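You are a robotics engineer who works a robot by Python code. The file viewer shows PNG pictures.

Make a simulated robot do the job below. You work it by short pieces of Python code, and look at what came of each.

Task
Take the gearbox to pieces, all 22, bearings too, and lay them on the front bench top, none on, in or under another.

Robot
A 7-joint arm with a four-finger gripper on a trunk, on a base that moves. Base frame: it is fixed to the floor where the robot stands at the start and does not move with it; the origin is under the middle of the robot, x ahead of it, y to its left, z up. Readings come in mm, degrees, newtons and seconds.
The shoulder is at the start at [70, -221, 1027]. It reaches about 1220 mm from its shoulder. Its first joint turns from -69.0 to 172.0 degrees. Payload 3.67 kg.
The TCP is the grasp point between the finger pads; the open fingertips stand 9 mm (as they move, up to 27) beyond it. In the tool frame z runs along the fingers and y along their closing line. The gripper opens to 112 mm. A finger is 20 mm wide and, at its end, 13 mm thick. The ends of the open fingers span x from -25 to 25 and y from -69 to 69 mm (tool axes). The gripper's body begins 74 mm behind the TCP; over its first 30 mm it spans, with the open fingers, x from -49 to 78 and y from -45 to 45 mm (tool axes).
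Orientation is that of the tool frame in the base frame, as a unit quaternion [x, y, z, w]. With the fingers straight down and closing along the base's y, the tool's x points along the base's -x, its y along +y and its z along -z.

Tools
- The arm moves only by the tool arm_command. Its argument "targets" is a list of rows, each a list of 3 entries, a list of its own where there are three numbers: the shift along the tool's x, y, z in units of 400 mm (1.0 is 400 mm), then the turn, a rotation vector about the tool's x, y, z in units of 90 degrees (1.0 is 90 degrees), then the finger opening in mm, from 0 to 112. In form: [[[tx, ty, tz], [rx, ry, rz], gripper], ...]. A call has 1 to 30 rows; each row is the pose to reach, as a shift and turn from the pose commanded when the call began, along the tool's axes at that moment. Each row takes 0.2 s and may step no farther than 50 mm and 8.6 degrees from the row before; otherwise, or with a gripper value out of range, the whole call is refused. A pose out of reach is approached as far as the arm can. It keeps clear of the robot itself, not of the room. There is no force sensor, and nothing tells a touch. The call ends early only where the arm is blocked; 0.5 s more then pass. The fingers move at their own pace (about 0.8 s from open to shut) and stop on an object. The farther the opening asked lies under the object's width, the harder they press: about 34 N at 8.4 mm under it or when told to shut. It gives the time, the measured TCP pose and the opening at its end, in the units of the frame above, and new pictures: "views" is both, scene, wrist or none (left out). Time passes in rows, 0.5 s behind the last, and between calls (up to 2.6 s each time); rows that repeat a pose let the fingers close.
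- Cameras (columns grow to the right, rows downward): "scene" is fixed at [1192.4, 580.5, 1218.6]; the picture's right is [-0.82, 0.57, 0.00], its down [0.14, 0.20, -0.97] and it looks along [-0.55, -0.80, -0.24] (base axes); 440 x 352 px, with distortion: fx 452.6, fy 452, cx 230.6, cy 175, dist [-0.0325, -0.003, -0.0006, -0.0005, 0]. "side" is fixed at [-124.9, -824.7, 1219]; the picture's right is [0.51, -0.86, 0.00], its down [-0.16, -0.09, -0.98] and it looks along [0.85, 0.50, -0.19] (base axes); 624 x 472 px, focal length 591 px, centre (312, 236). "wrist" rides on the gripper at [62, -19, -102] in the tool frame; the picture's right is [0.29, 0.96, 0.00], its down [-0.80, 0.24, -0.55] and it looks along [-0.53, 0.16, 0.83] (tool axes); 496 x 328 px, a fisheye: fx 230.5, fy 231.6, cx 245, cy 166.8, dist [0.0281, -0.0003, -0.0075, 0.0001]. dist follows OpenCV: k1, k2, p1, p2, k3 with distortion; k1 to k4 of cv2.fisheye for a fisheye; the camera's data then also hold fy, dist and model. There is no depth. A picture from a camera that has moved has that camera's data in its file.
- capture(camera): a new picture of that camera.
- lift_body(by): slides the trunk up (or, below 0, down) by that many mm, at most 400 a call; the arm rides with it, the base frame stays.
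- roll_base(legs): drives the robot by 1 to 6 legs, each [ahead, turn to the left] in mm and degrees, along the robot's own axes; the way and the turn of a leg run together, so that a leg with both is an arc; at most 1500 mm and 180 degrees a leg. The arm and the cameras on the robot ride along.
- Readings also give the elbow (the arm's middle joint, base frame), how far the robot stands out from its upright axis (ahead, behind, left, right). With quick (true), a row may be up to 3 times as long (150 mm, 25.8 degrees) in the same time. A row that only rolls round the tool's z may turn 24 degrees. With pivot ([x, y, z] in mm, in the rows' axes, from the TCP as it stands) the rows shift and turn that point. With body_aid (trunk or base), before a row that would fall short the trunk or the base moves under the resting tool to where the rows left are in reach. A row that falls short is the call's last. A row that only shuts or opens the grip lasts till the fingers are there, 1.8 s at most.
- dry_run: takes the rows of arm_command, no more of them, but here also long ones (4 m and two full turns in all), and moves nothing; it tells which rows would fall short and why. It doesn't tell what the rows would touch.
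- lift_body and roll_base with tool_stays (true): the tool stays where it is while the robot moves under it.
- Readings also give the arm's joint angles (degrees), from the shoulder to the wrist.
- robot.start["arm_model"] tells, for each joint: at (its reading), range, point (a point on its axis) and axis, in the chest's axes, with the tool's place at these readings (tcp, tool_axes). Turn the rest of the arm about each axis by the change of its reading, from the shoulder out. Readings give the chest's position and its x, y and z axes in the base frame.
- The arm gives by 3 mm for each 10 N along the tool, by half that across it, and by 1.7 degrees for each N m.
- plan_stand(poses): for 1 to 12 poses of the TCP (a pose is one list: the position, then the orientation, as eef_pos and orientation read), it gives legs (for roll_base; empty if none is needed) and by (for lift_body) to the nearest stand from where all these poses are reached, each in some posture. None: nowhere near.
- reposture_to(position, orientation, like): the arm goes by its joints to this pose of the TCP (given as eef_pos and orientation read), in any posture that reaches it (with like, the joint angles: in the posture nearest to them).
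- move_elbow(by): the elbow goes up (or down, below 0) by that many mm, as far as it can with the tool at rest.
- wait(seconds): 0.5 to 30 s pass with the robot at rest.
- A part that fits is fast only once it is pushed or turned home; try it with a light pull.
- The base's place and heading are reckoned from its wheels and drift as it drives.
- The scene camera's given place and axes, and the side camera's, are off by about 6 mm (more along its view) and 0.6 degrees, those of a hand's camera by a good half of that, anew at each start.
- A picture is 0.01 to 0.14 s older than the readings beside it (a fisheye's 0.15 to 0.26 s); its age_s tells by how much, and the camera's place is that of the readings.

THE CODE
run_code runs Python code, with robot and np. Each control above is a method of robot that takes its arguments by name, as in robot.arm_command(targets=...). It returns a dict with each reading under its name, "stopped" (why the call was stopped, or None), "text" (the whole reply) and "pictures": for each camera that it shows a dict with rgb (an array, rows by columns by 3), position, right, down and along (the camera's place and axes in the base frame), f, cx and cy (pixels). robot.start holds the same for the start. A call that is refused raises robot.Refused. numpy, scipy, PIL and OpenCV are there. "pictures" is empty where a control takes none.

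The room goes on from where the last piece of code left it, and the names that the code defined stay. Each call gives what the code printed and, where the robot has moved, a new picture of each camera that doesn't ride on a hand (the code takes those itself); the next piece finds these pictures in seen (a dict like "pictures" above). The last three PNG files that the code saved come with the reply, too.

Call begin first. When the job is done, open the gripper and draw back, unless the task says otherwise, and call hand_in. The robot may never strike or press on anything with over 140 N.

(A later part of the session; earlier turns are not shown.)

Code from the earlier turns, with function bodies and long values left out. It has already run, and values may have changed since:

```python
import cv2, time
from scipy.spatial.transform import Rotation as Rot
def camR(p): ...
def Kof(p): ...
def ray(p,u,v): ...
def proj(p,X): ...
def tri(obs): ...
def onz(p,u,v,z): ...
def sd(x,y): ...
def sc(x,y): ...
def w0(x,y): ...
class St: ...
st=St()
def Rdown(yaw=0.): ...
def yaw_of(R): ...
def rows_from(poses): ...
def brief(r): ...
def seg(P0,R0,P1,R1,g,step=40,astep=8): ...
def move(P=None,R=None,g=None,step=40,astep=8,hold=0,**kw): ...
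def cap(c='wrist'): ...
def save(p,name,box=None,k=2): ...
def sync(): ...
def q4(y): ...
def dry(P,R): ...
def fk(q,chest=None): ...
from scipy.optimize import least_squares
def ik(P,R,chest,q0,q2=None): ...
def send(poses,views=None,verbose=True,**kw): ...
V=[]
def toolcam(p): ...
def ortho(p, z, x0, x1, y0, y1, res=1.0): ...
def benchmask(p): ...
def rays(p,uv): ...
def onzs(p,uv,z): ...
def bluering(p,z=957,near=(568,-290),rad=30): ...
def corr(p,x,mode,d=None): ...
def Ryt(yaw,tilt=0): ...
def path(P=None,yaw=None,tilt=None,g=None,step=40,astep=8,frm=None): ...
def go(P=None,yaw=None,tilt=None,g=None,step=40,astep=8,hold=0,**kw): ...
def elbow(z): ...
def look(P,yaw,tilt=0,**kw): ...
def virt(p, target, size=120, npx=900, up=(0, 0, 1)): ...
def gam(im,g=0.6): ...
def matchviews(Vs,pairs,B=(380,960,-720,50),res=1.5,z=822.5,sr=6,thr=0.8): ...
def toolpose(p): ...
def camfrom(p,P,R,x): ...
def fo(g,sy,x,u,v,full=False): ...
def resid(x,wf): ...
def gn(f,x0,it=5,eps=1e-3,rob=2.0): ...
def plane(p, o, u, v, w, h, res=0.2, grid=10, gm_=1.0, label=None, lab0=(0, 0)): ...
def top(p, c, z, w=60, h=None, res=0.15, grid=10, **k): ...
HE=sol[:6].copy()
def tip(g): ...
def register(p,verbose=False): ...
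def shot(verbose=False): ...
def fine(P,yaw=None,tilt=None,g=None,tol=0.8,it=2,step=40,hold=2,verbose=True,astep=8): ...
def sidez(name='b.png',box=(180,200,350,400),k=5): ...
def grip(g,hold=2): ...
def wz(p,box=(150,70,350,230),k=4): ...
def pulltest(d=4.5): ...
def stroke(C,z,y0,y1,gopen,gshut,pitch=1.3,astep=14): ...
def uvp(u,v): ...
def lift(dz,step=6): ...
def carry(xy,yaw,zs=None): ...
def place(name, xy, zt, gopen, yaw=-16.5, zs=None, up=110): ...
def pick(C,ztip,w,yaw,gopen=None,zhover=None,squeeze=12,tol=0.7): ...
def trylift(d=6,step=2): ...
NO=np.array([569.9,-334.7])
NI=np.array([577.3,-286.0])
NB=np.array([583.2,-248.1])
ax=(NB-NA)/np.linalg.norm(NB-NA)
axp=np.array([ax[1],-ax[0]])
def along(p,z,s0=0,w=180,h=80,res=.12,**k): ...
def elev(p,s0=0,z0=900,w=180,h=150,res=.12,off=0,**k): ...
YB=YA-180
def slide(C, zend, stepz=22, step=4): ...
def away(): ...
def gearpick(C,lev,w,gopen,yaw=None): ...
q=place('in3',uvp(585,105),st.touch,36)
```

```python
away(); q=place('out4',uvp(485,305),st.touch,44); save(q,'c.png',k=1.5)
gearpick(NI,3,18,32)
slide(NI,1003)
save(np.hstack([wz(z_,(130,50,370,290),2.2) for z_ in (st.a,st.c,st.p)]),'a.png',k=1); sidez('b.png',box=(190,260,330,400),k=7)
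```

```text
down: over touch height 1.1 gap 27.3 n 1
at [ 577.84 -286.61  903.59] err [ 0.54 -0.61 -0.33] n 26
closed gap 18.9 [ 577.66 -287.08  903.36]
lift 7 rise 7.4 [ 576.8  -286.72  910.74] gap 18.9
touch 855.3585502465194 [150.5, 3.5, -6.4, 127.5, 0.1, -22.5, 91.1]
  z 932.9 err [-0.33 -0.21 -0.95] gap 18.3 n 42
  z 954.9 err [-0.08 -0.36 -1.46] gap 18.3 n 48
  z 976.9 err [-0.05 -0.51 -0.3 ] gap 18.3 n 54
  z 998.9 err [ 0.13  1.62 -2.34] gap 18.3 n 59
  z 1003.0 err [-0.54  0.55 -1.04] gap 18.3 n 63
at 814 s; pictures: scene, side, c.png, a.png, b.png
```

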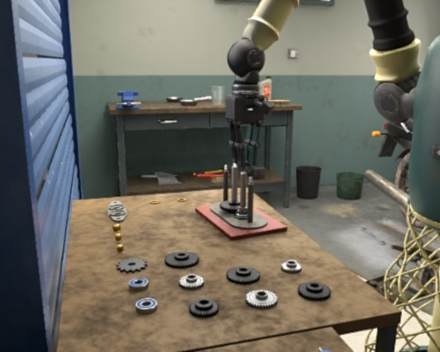

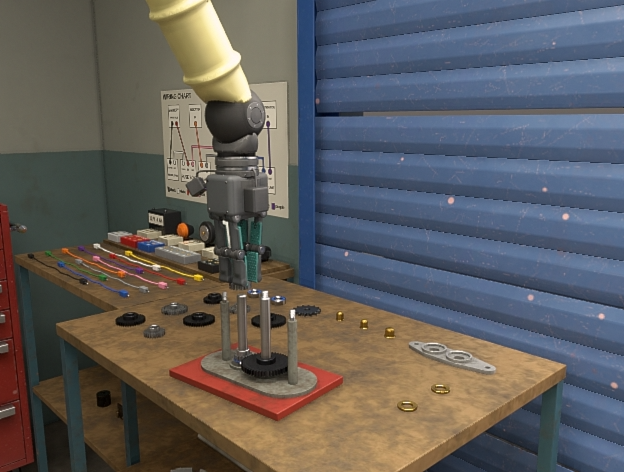

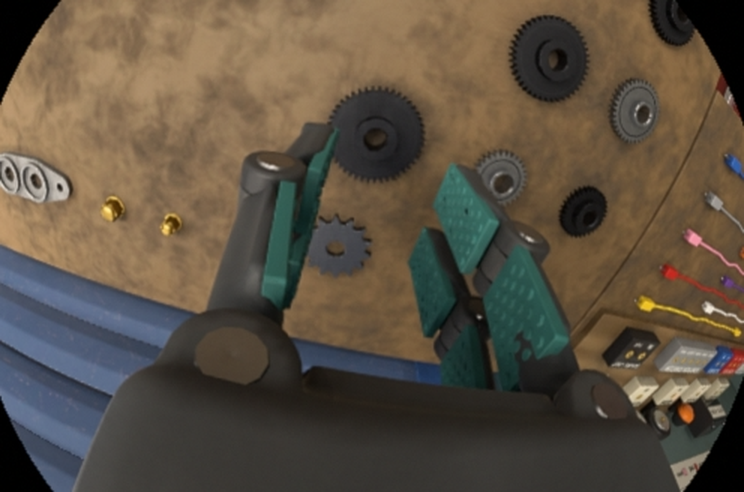

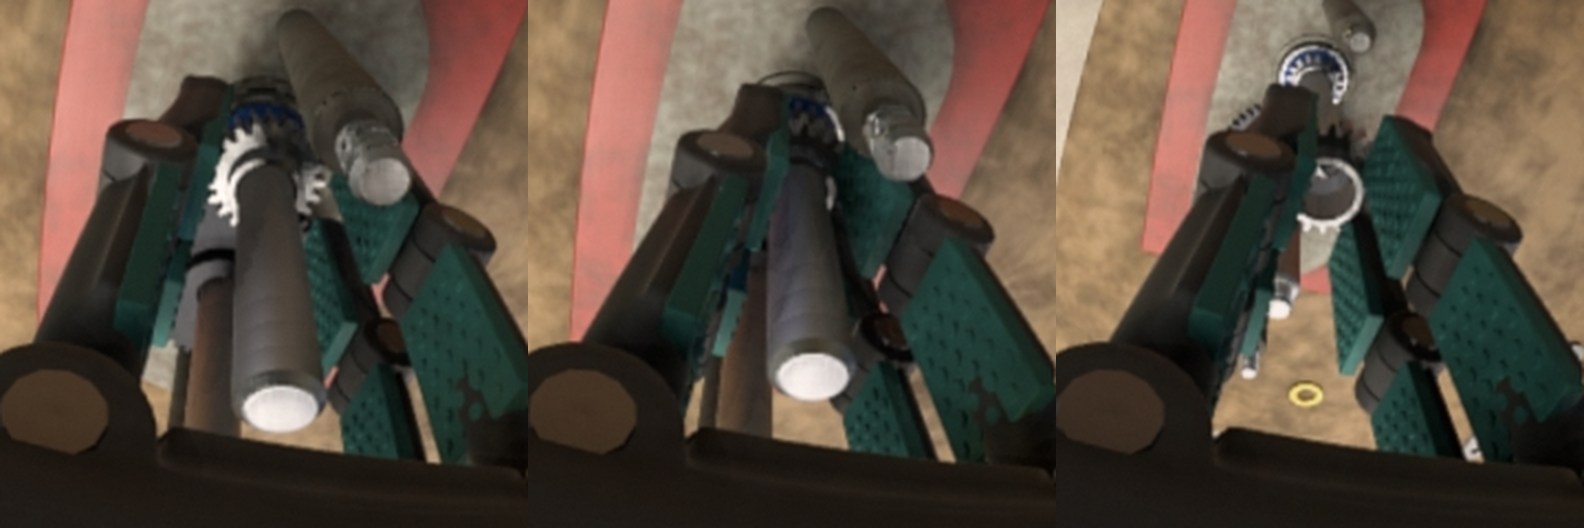

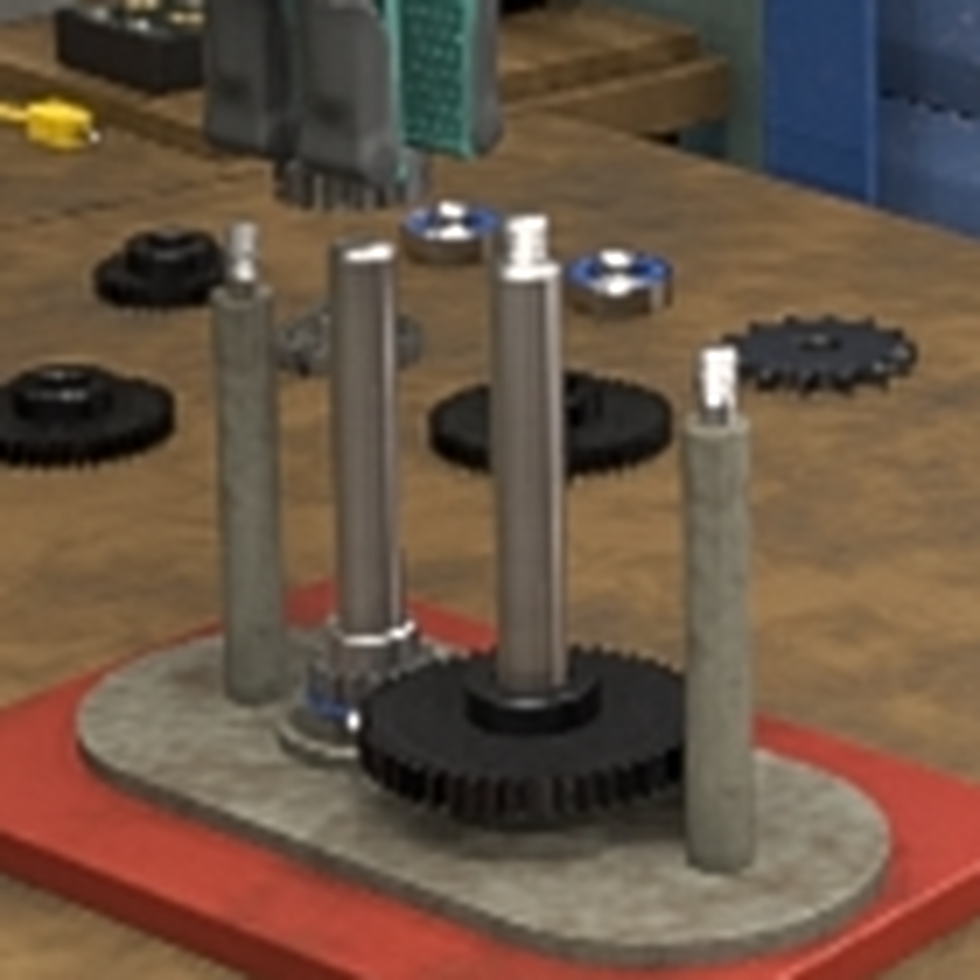

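```python
away(); q=place('in4',uvp(485,205),st.touch,36); save(q,'c.png',k=1.5)
T=camfrom(V[0],np.zeros(3),Rot.identity(),HE)
def sym(a,b):
    o,d1=ray(T,*a);o,d2=ray(T,*b)
    f=lambda t:[(o+t[0]*d1)[0]-(o+t[1]*d2)[0],(o+t[0]*d1)[2]-(o+t[1]*d2)[2],(o+t[0]*d1)[1]+(o+t[1]*d2)[1]]
    t=least_squares(f,[50,50]).x; return o+t[0]*d1,o+t[1]*d2
print(T['position'])
print('boss centres',sym((309/2,474/2),(812/2,533/2)))
for uv in [(206,245),(285,254),(364,263),(155,206)]:
    o,d=ray(T,*uv); print(uv,[ (o+d*(x-o[0])/d[0]).round(1) for x in (26,29,32)])
save(gam(q['rgb'][190:328,100:450],.6),'a.png',k=4)
```

```text
down: over touch height 0.2 gap 18.3 n 2
[  57.83  -22.05 -100.39]
boss centres (array([ 26.62, -27.66, -78.3 ]), array([ 26.81,  27.65, -78.03]))
(206, 245) [array([ 26. , -19.2, -77.1]), array([ 29. , -19.4, -79.3]), array([ 32. , -19.7, -81.5])]
(285, 254) [array([ 26. ,  -4.7, -76.2]), array([ 29. ,  -6.4, -78.5]), array([ 32. ,  -8. , -80.8])]
(364, 263) [array([ 26. ,  14.3, -76.7]), array([ 29. ,  10.9, -78.9]), array([ 32. ,   7.5, -81.2])]
(155, 206) [array([ 26. , -29.6, -71.1]), array([ 29. , -28.9, -73.9]), array([ 32. , -28.2, -76.6])]
at 826 s; pictures: scene, side, c.png, a.png
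```

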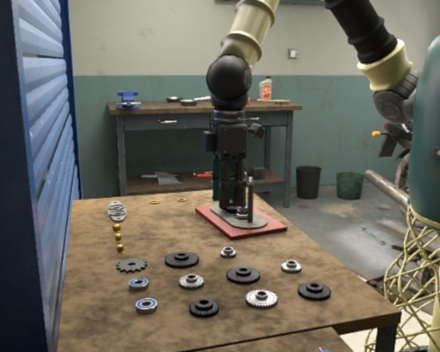

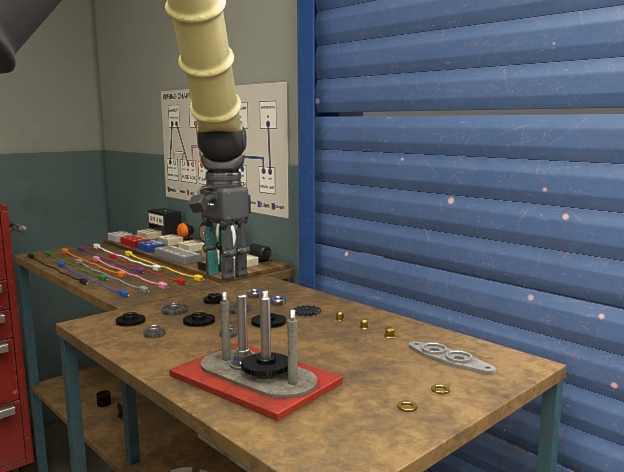

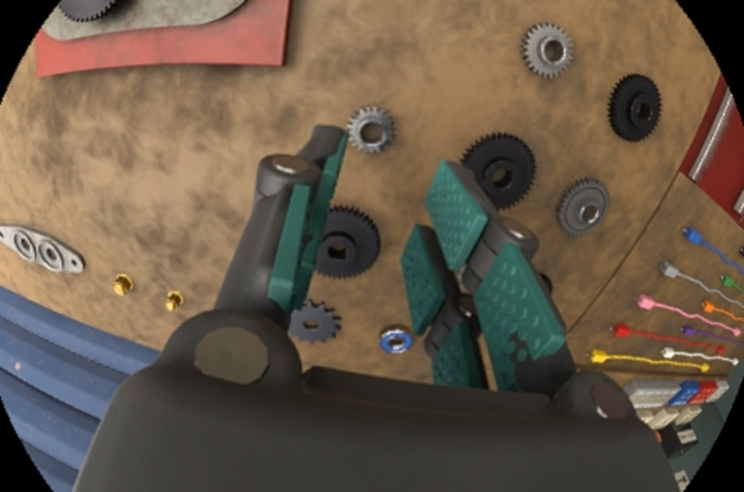

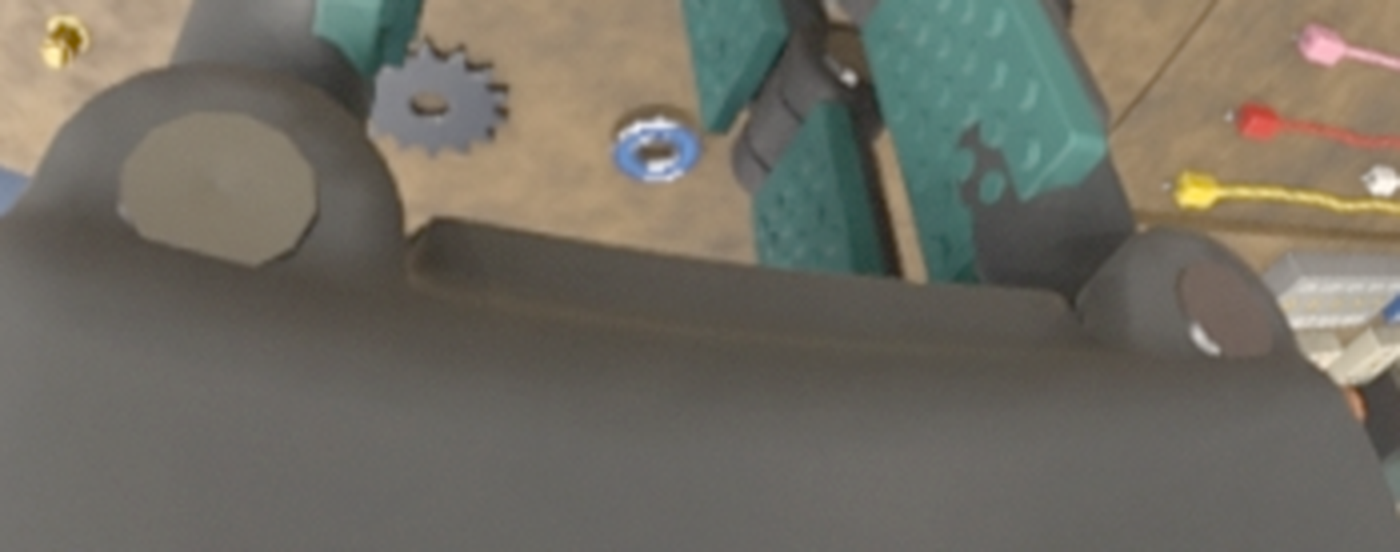

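```python
go([st.pos[0],st.pos[1],1030],g=90,verbose=False)
b1=fine([628,-300,1000],-8.5,it=0)
go([660,-310,1020],80,g=112,verbose=False)
go([700,-330,1010],171.4,verbose=False)
go([680,-335,950],171.4,30,verbose=False)
go([650,-325,912],171.4,48,hold=3)
e1=shot(True); print(e1['position'],e1['nm'])
save(along(b1,864,res=.1,w=150,h=90,gm_=.6),'a.png',k=1)
save(elev(e1,gm_=.5,w=160,h=150,res=.12),'b.png',k=1)
go([690,-335,975],171.4,25,verbose=False); go([700,-330,1030],171.4,0,verbose=False)
```

```text
fine [ 1.71 -1.06  2.5 ] n 126 rot [ 0.17 -0.02  0.18] gap 90.1
t=836.9 pos=[649.0, -324.9, 914.0] err=[-1.   0.1  2. ] rerr=[-0.2 -0.3  0.4] yaw=171.8 gap=111.9 q=[118.5, 41.5, 37.6, 91.0, -36.6, -97.8, -145.0] stop=None
[ 763.6  -319.85  938.75] 0
at 839 s; pictures: scene, side, a.png, b.png
```

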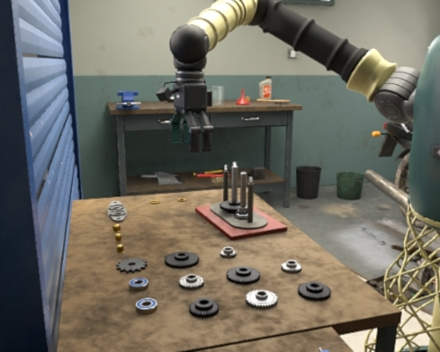

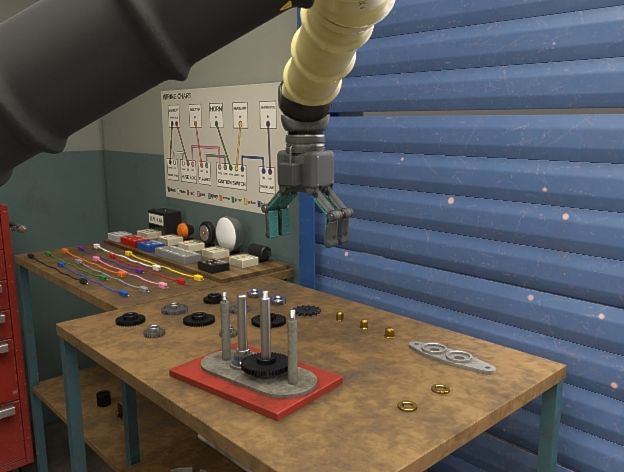

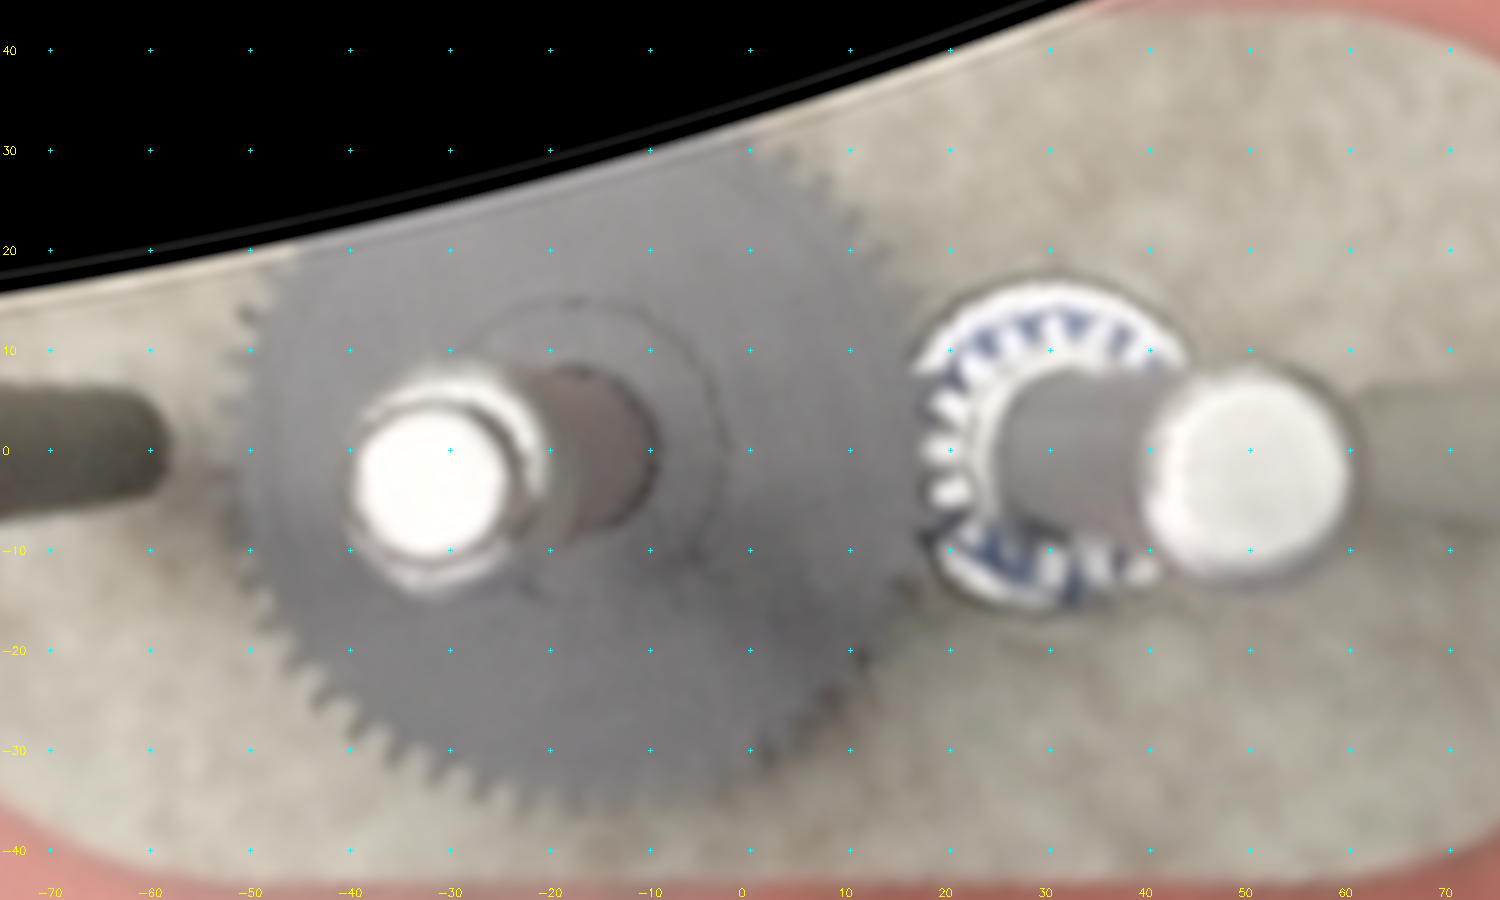

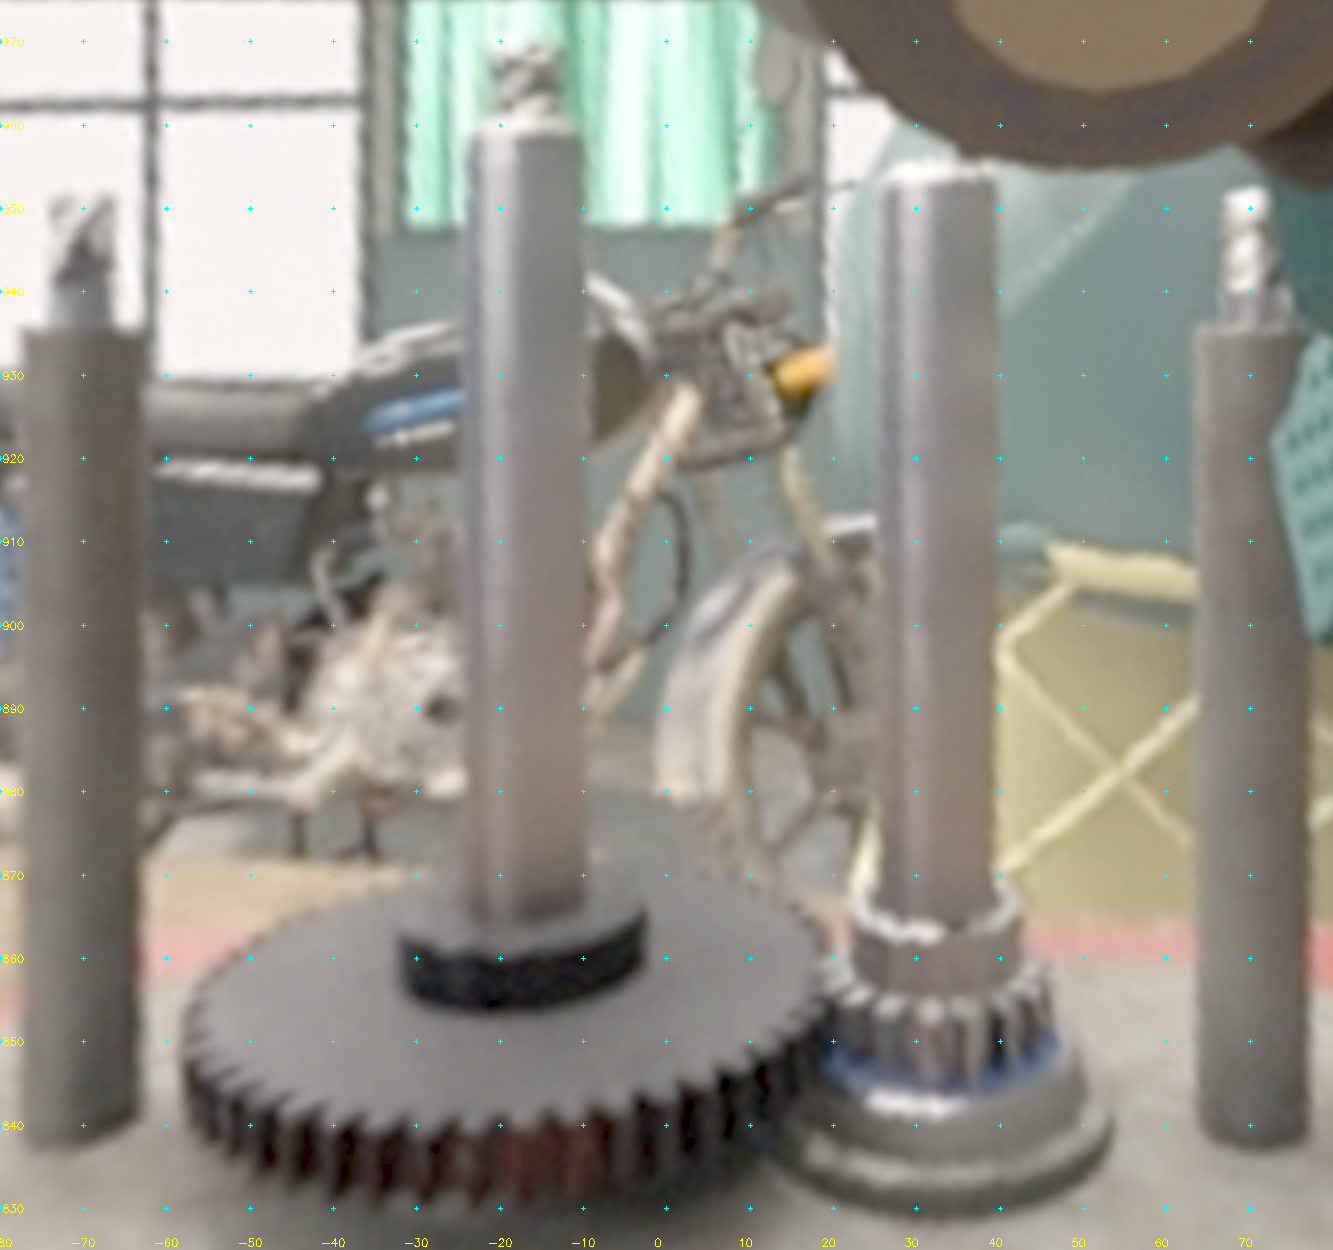

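```python
ch=np.array(st.last['chest position']); print(ch, st.last['joint angles'])
def opts(C,z,psi,tl,camup,h=0):
    R=Ryt(psi-180,-tl) if camup else Ryt(psi,tl)
    P=np.array([*C,z])-R.apply([0,0,20])
    out=[]
    for q2 in (15,35,55):
      best=None
      for q0 in ([140,q2,20,110,-50,-60,0],[110,q2,20,120,60,60,0],[110,q2,20,120,-120,-70,100],[110,q2,20,120,-120,-70,-100],[130,q2,30,90,-40,-100,-140]):
        q,c=ik(P,R,ch+[0,0,h],q0,q2)
        if c<3 and q[5]<0 and (best is None or c<best[1]): best=(q,c)
      if best: out.append(best[0].round(0))
    return out
for psi,tl,cu,h in [(20,90,1,0),(20,90,1,150),(20,90,0,150),(20,70,1,0),(20,70,0,0),(150,90,1,0),(150,75,1,0),(171,75,1,0),(171,70,1,150)]:
    print(psi,tl,cu,h,opts(NI,915,psi,tl,cu,h))
```

```text
[   0.8   -1.  1128.5] [140.2, 49.0, 37.2, 107.8, -63.4, -72.0, -131.8]
20 90 1 0 [array([133.,  55.,  -6., 144., 122., -76., -37.])]
20 90 1 150 [array([102.,  55.,  10., 131., 116., -83., -38.])]
20 90 0 150 []
20 70 1 0 []
20 70 0 0 []
150 90 1 0 [array([ 117.,   18.,   -1.,   88.,   15., -115.,   14.]), array([ 114.,   35.,   20.,   88.,    5., -112.,   34.]), array([  85.,   55.,   74.,   88.,  -12., -114.,   67.])]
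150 75 1 0 [array([ 123.,   15.,   -5.,   92.,   14., -103.,   11.]), array([ 121.,   35.,   18.,   92.,   -1., -101.,   33.]), array([  98.,   55.,   61.,   92.,  -20., -106.,   61.])]
171 75 1 0 [array([ 122.,   15.,    5.,   90.,   -4., -107.,   10.]), array([ 114.,   35.,   31.,   90.,  -18., -111.,   34.])]
171 70 1 150 [array([109.,  15.,   7.,  85.,  -7., -95.,   9.]), array([ 101.,   35.,   36.,   85.,  -27., -102.,   31.])]
at 839 s; pictures: none, as the robot has not moved
```

```python
go([740,-310,1040],80,verbose=False); go([740,-310,1040],-8.64,g=25,verbose=False)
for h in (100,150,200):
    for tl in (80,85,90): print(h,tl,opts(NI,905,171.36,tl,1,h))
r=robot.lift_body(by=170); st.last=r; sync(); st.R=Ryt(st.yaw); print(brief(r))
go([720,-308,1030],hold=1); print(st.last['elbow'])
Pg=np.array([*NI,905])-Ryt(-8.64,-85).apply([0,0,21])
ps,e=path(Pg+np.r_[axp*70,20],-8.64,-85); ps2,e=path(Pg,frm=e); ps3,e=path(Pg+[0,0,45],frm=e)
print(robot.dry_run(targets=rows_from(ps+ps2+ps3))['text'])
```

```text
100 80 [array([ 109.,   15.,    7.,   83.,   -5., -106.,    9.]), array([ 100.,   35.,   38.,   83.,  -23., -112.,   33.])]
100 85 [array([ 106.,   15.,    8.,   81.,   -5., -111.,    9.]), array([ 100.,   32.,   33.,   81.,  -18., -115.,   30.])]
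100 90 [array([ 105.,   12.,    4.,   79.,   -2., -115.,    6.])]
150 80 [array([ 103.,   15.,    8.,   79.,   -6., -105.,    9.]), array([  93.,   35.,   42.,   79.,  -26., -112.,   33.])]
150 85 [array([ 101.,   15.,    9.,   77.,   -6., -110.,    9.]), array([  93.,   32.,   38.,   77.,  -22., -115.,   30.])]
150 90 [array([  99.,   15.,    9.,   75.,   -5., -115.,    9.])]
200 80 [array([  98.,   15.,    9.,   75.,   -7., -104.,    9.]), array([  86.,   35.,   47.,   75.,  -30., -112.,   33.])]
200 85 [array([  96.,   15.,   10.,   72.,   -7., -110.,    9.]), array([  87.,   32.,   41.,   72.,  -25., -115.,   30.])]
200 90 [array([  93.,   15.,   11.,   70.,   -6., -115.,    9.])]
t=847.7 pos=[739.5, -312.3, 1210.1] err=[0. 0. 0.] rerr=[0.  0.  0.4] yaw=-8.3 gap=25.4 q=[149.5, 21.0, 8.9, 101.8, -28.8, -52.4, 24.0] stop=None
t=849.8 pos=[717.7, -303.8, 1031.6] err=[-2.3  4.2  1.6] rerr=[ 0.1 -0.1  0.4] yaw=-8.3 gap=25.4 q=[137.1, 18.7, 5.9, 107.0, -32.7, -34.0, 27.7] stop=None
[434.3, -387.9, 1634.2]
would fall short: row 11 (row 11: joint 6 at its end (1 is at the shoulder); short by 7.0 mm and 5.0 degrees; another posture of the arm reaches the last pose; with body_aid the robot looks for a place from which the rows are in reach)
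at 850 s; pictures: scene, side
```

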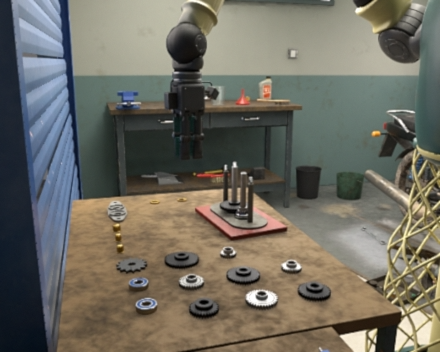

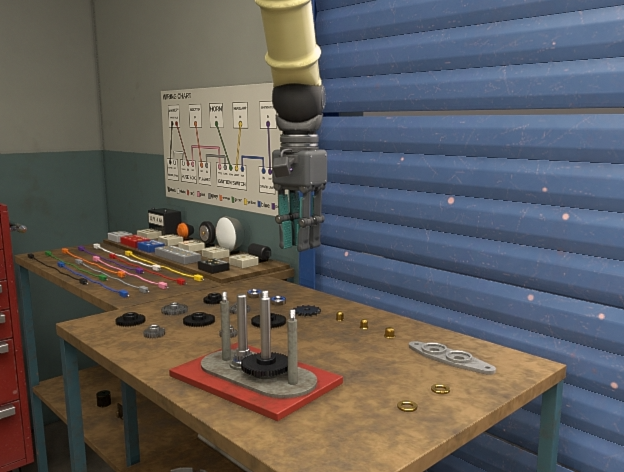

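```python
TL=-76; YS=-8.64
def shaftgrip(C,z,ov=7.0,tl=TL):
    # upper fingertip corner reaches ov mm past the shaft axis
    R=Ryt(YS,tl); c=R.apply([24.7,0,26.3]); P=np.array([*C,z])-R.apply([0,0,26.3])
    d=-((P+c)[:2]-C)@axp
    return P+np.r_[axp*(d-ov),0]
Pg=shaftgrip(NI,905); print(Pg)
pre=Pg+np.r_[axp*35,0]
ps,e=path(pre,YS,TL); ps2,e=path(Pg,frm=e); ps3,e=path(Pg+[0,0,45],frm=e); ps4,e=path(pre+[0,0,45],frm=e)
t=robot.dry_run(targets=rows_from(ps+ps2+ps3+ps4))['text']; print(t)
assert 'every row' in t
q=fine(pre,YS,TL,step=15,astep=6); print(st.last['joint angles'])
def overlay(p,pts,k=3,box=(100,20,400,260)):
    im=wz(p,box,k).copy()
    for X in pts:
        u=(proj(p,X)-box[:2]+.5)*k-.5; cv2.circle(im,(int(u[0]),int(u[1])),2,(255,0,0),-1)
    return im
def axis_pts(C,z0=860,z1=955,r=7.25): return [[*(C+s_*r*ax),z] for z in np.linspace(z0,z1,8) for s_ in (-1,1)]
save(overlay(q,axis_pts(NI)+axis_pts(NO)+axis_pts(NB,845,934,7),4),'a.png',k=1)
```

```text
[ 601.52 -289.68  911.36]
every row is in reach
  fine [1.84 0.67 1.52] n 0 rot [-0.13 -0.18  0.15] gap 25.4
  fine [-0.02  1.35 -0.4 ] n 0 rot [-0.15 -0.2   0.06] gap 25.4
  fine [-1.22  0.42 -0.27] n 0 rot [-0.19 -0.24  0.08] gap 25.4
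[100.1, 19.1, 15.9, 72.1, -12.0, -106.5, 13.6]
at 855 s; pictures: scene, side, a.png
```

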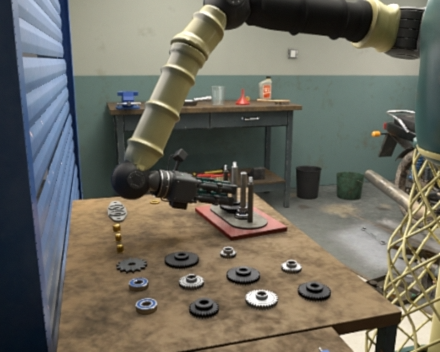

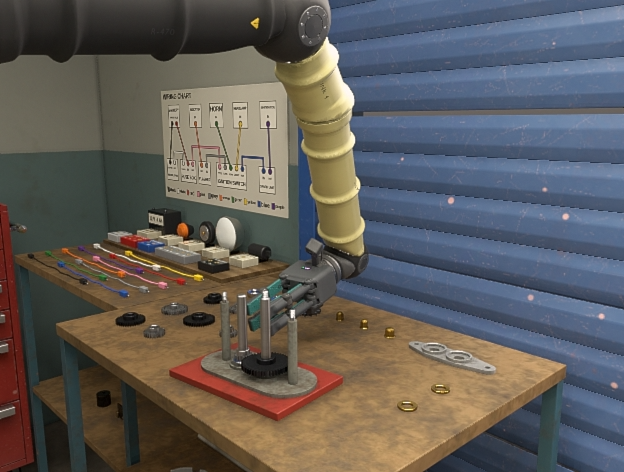

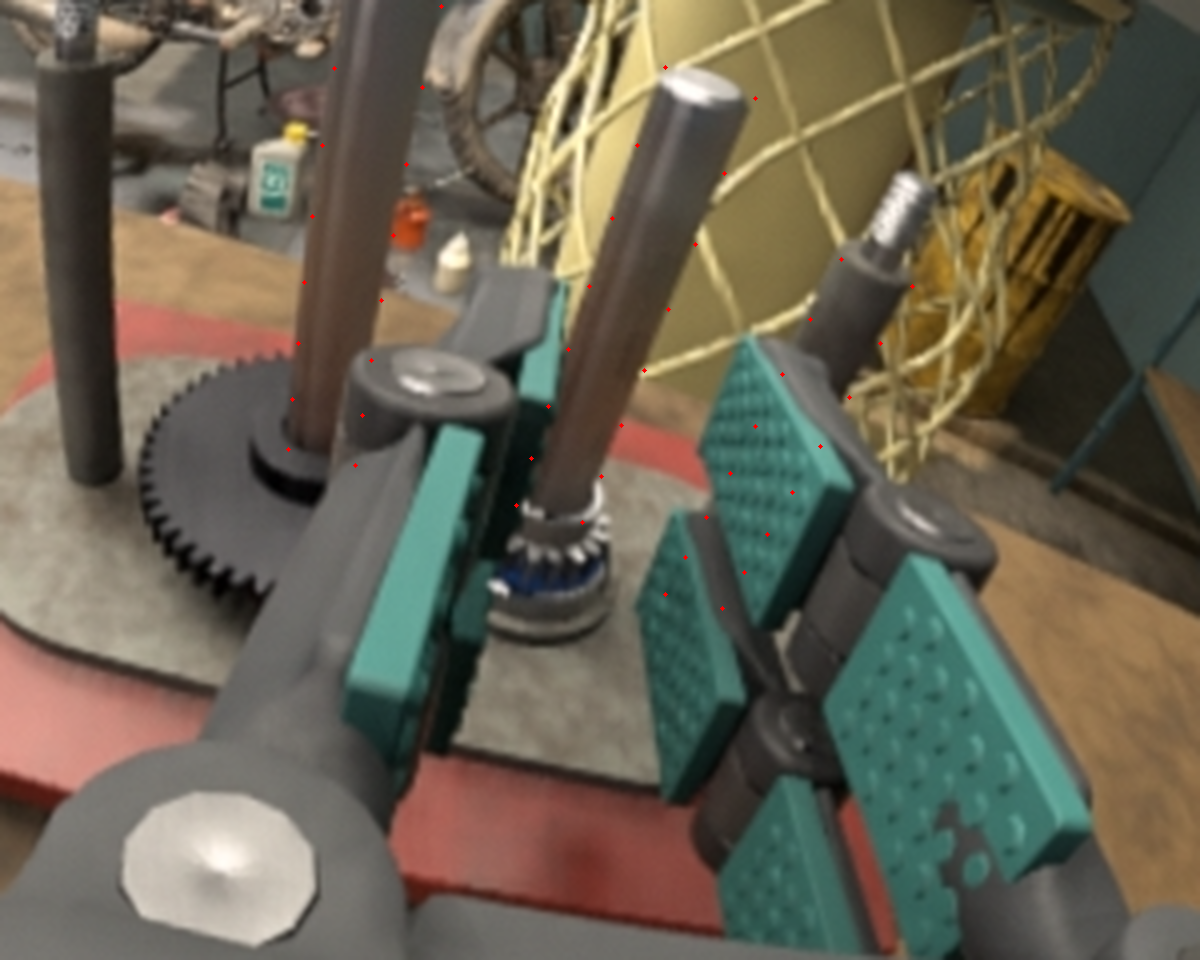

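```python
Pg=shaftgrip(NI,897,8.5)
go(Pg+np.r_[axp*30,0],step=8,verbose=False)
q=fine(Pg,step=6); st.a=q
grip(3); b=shot(); print(b['P']-Pg)
c=trylift(7,2)
save(np.hstack([overlay(z_,axis_pts(NI),2.2,(120,0,370,260)) for z_ in (q,b,c)]),'a.png',k=1); sidez('b.png',box=(190,260,330,400),k=7)
```

```text
fine [-0.39  0.04  0.81] n 0 rot [-0.14 -0.21  0.09] gap 25.4
  fine [-0.29 -0.04  0.86] n 0 rot [-0.13 -0.21  0.09] gap 25.4
  fine [-0.29  0.05  0.85] n 0 rot [-0.13 -0.21  0.09] gap 25.4
t=859.3 pos=[600.0, -290.5, 903.9] err=[-0.  -1.   0.5] rerr=[-0.  -0.2 -0.1] yaw=-8.7 gap=14.6 q=[101.6, 19.9, 15.1, 78.3, -12.1, -101.8, 14.1] stop=None
[ 0.28 -0.29  0.68]
lift 7 rise 0.6 [ 600.22 -289.03  904.6 ] gap 14.6
at 861 s; pictures: scene, side, a.png, b.png
```

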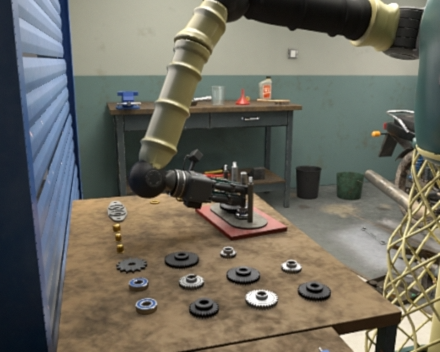

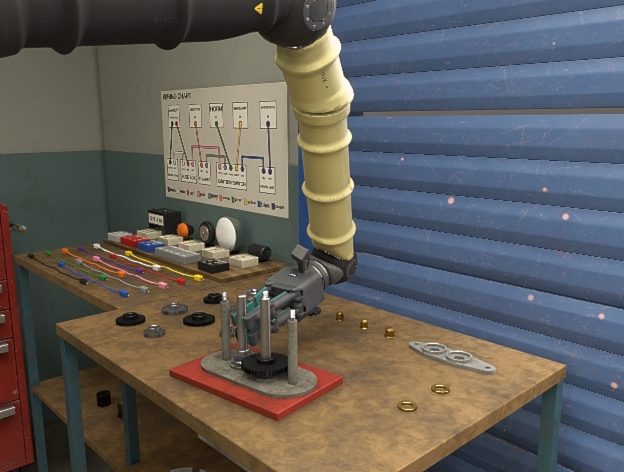

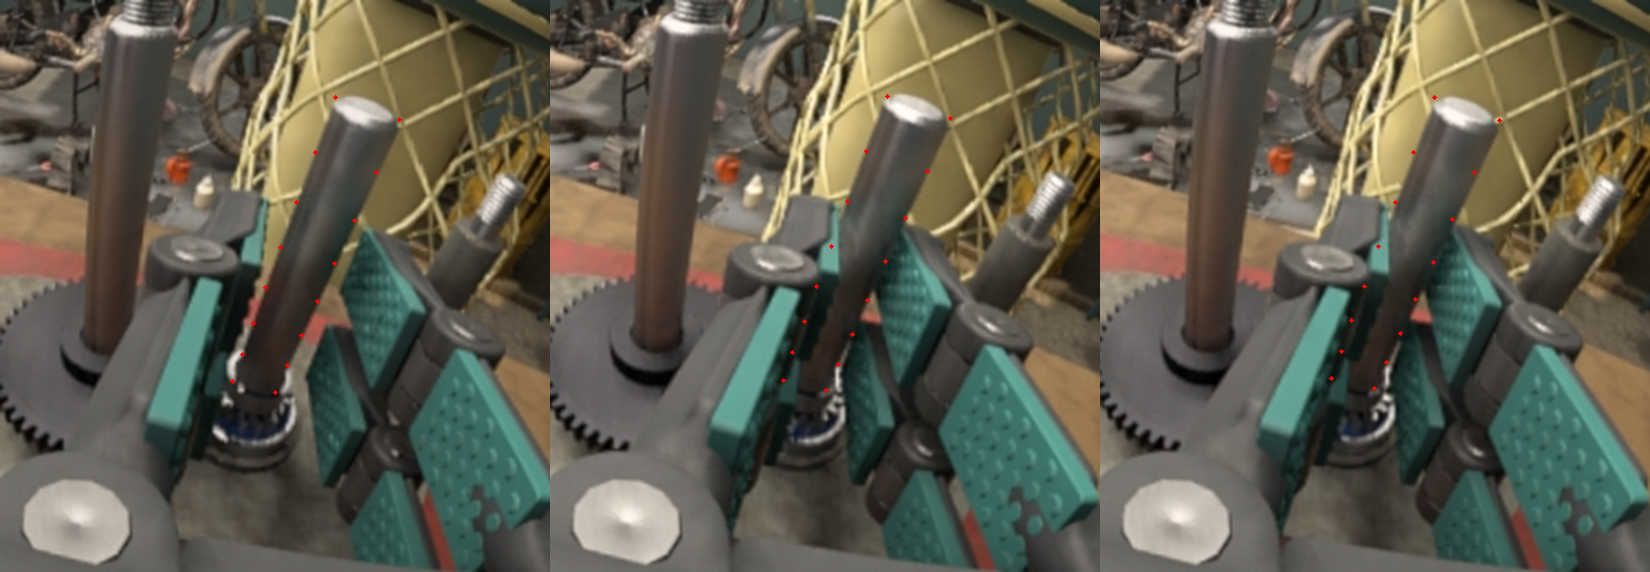

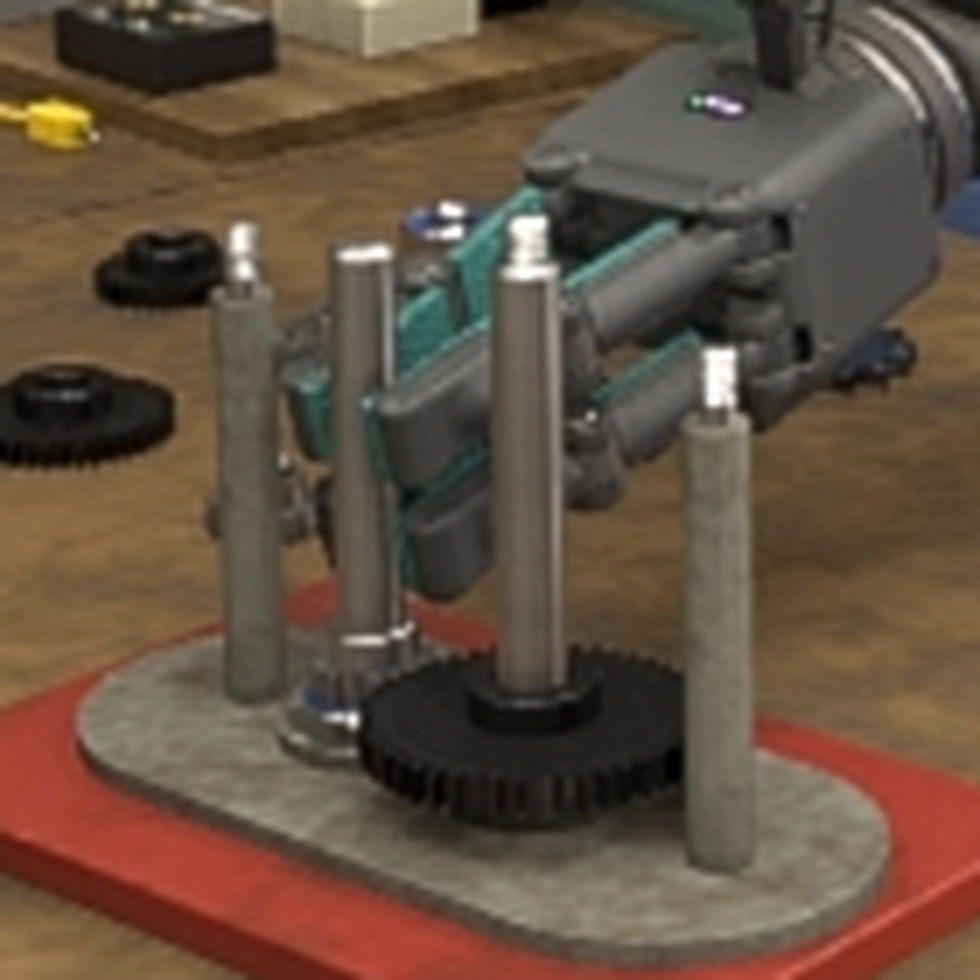

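```python
print(brief(st.last)); print((c['R']*b['R'].inv()).as_rotvec(degrees=True))
r=go(Pg+[0,0,0.5],step=3,hold=2); d_=shot(); print(d_['P']-Pg,(d_['R']*b['R'].inv()).as_rotvec(degrees=True))
```

```text
t=860.6 pos=[599.0, -288.8, 905.2] err=[-1.   0.7 -5.2] rerr=[-0.2 -1.3  0.1] yaw=-8.5 gap=14.6 q=[102.5, 20.0, 15.0, 79.3, -12.4, -100.5, 14.3] stop=None
[-0.15 -1.19  0.15]
t=861.7 pos=[599.0, -288.9, 905.2] err=[-1.   0.6  1.3] rerr=[-0.1 -0.6  0.1] yaw=-8.6 gap=14.6 q=[101.9, 19.9, 15.0, 78.5, -12.1, -101.5, 14.1] stop=None
[0.14 0.26 1.79] [-0.04 -0.4   0.14]
at 862 s; pictures: scene, side
```

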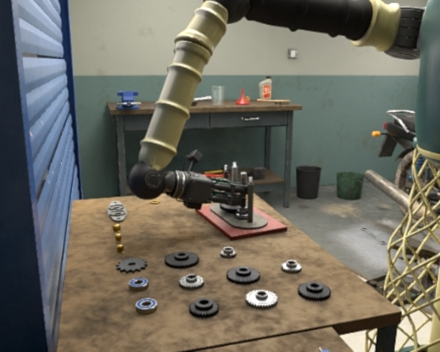

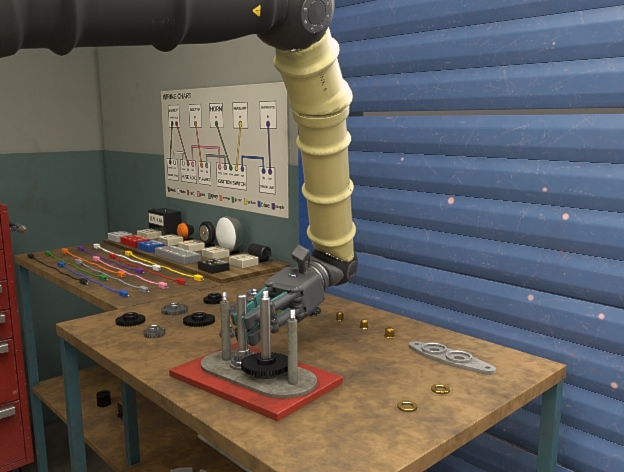

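```python
go(g=25,hold=1,verbose=False)
go(Pg+np.r_[axp*40,5],step=8,verbose=False)
go([700,-305,1030],YS,0,step=15,astep=6,hold=1)
go([*NI,1030],verbose=False); go(yaw=YB,astep=16); print(st.last['elbow'])
pick(NI,930,10.5,YB,gopen=26,zhover=1000,tol=0.6)
for k in range(3): c=trylift(3,1.5); print((c['R']*st.b['R'].inv()).as_rotvec(degrees=True))
save(np.hstack([wz(z_,(130,20,370,260),2.2) for z_ in (st.a,st.b,c)]),'a.png',k=1); sidez('b.png',box=(190,260,330,400),k=7)
```

```text
t=868.3 pos=[698.2, -305.3, 1026.9] err=[-1.8 -0.3 -3.1] rerr=[-0.2 -0.1 -0.1] yaw=-8.7 gap=24.8 q=[138.6, 18.3, 4.9, 110.0, -33.3, -32.4, 29.2] stop=None
t=871.8 pos=[576.9, -284.3, 1030.2] err=[-0.4  1.7  0.2] rerr=[ 0.  0. -0.] yaw=-98.7 gap=24.8 q=[145.1, 2.0, -6.9, 127.1, 7.0, -18.1, 85.1] stop=None
[396.7, -243.5, 1695.3]
at [ 576.77 -286.58  956.17] err [-0.53 -0.58  0.03] n 42
closed gap 10.4 [ 577.35 -286.05  956.54]
lift 3 rise 0.1 [ 577.37 -286.04  956.62] gap 10.4
[-0.   -0.01 -0.02]
lift 3 rise -0.0 [ 577.34 -286.2   956.57] gap 10.4
[ 0.1   0.02 -0.01]
lift 3 rise -0.1 [ 577.43 -285.94  956.51] gap 10.4
[ 0.03  0.08 -0.02]
at 880 s; pictures: scene, side, a.png, b.png
```

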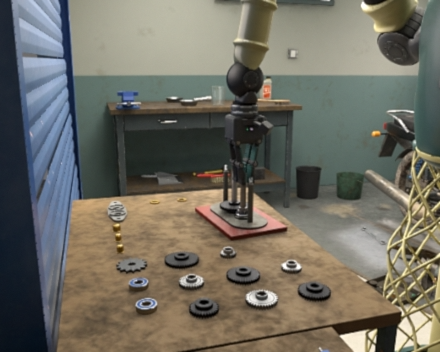

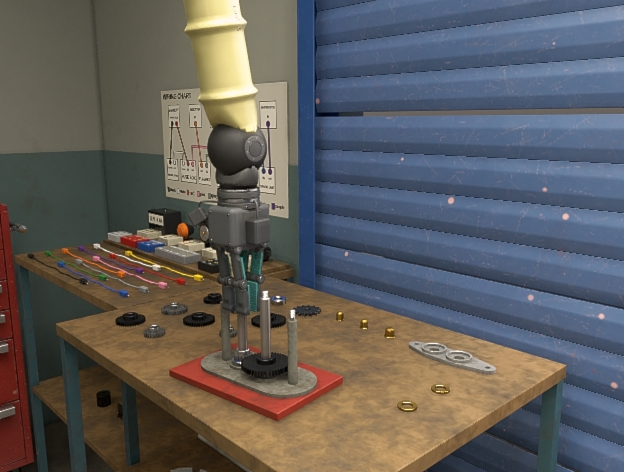

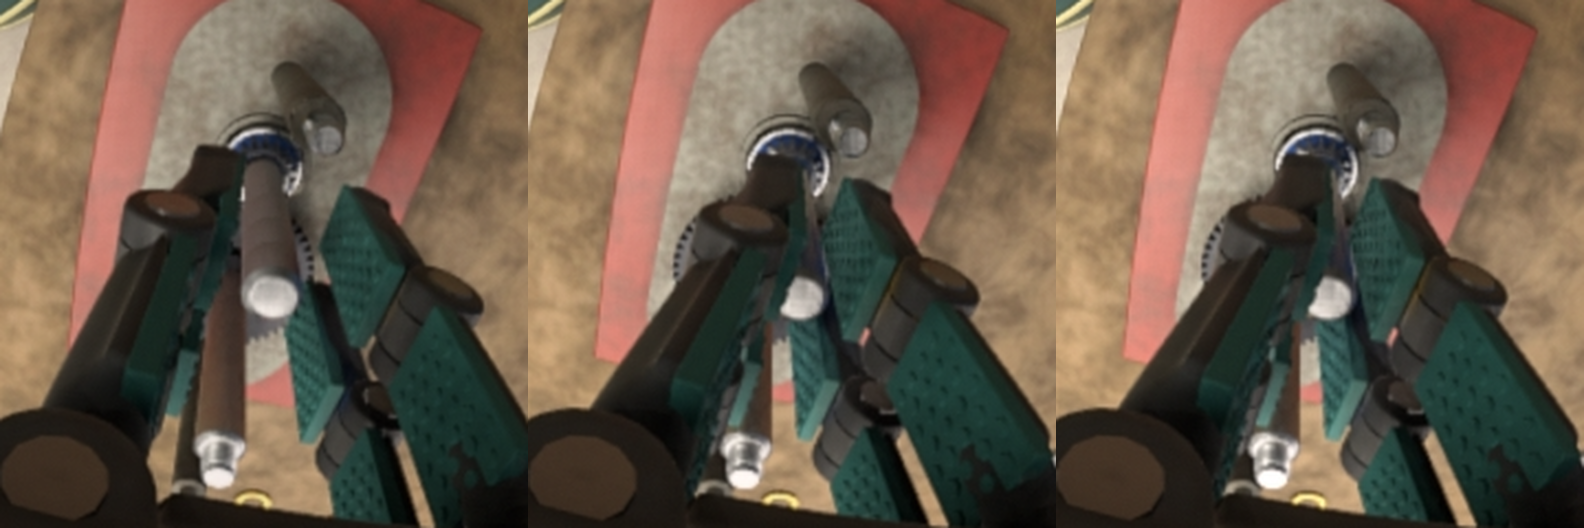

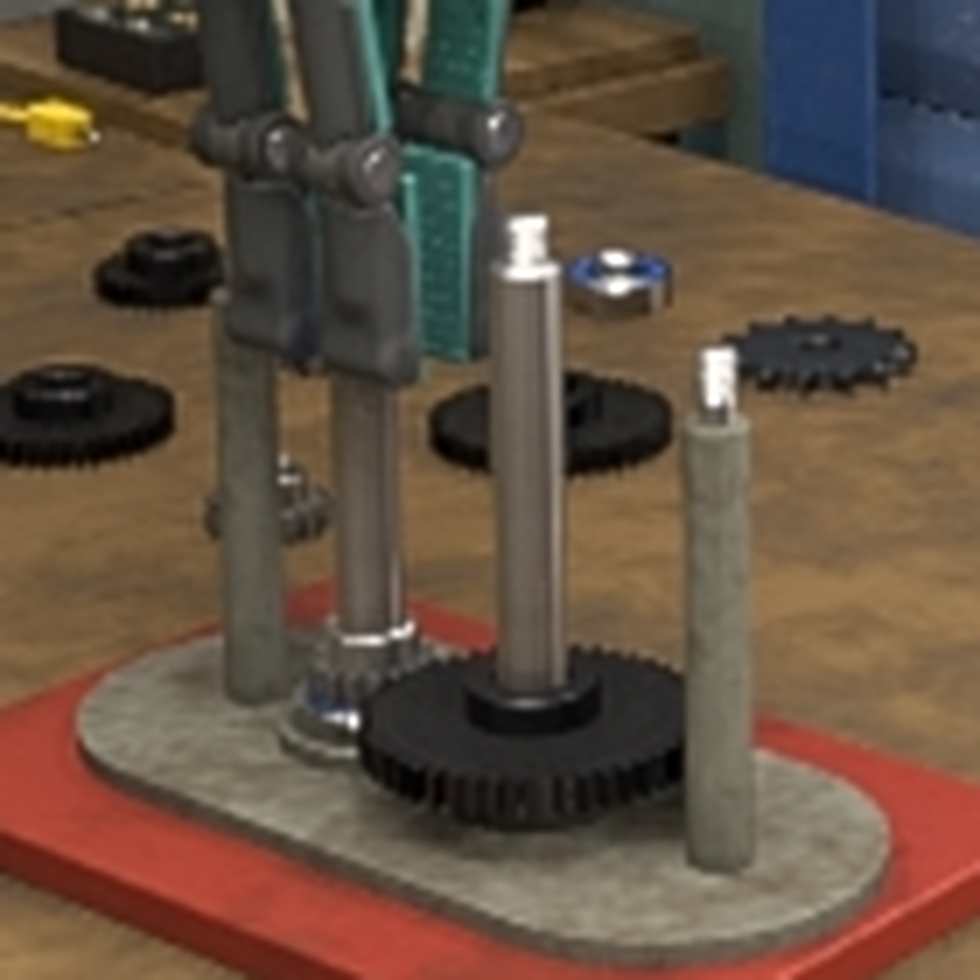

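```python
go(st.pos-[0,0,9],step=3,hold=1,verbose=False); go(g=26,hold=1,verbose=False)
go([*NI,1030],step=12,verbose=False); go(yaw=YS,astep=16,verbose=False)
go([660,-335,1030],g=38)
r=robot.lift_body(by=-120); st.last=r; print(brief(r)); st.pos=st.pos+[0,0,-120]
```

```text
t=886.7 pos=[662.4, -336.2, 1029.2] err=[ 2.4 -1.2 -0.8] rerr=[ 0.1 -0.   0.2] yaw=-8.5 gap=38.6 q=[141.5, 20.8, 1.6, 114.4, -35.4, -30.5, 27.9] stop=None
t=888.8 pos=[661.8, -336.0, 909.7] err=[   1.8   -1.  -120.3] rerr=[ 0.1 -0.   0.2] yaw=-8.5 gap=38.6 q=[141.5, 20.8, 1.5, 114.3, -35.3, -30.5, 27.8] stop=None
at 889 s; pictures: scene, side
```

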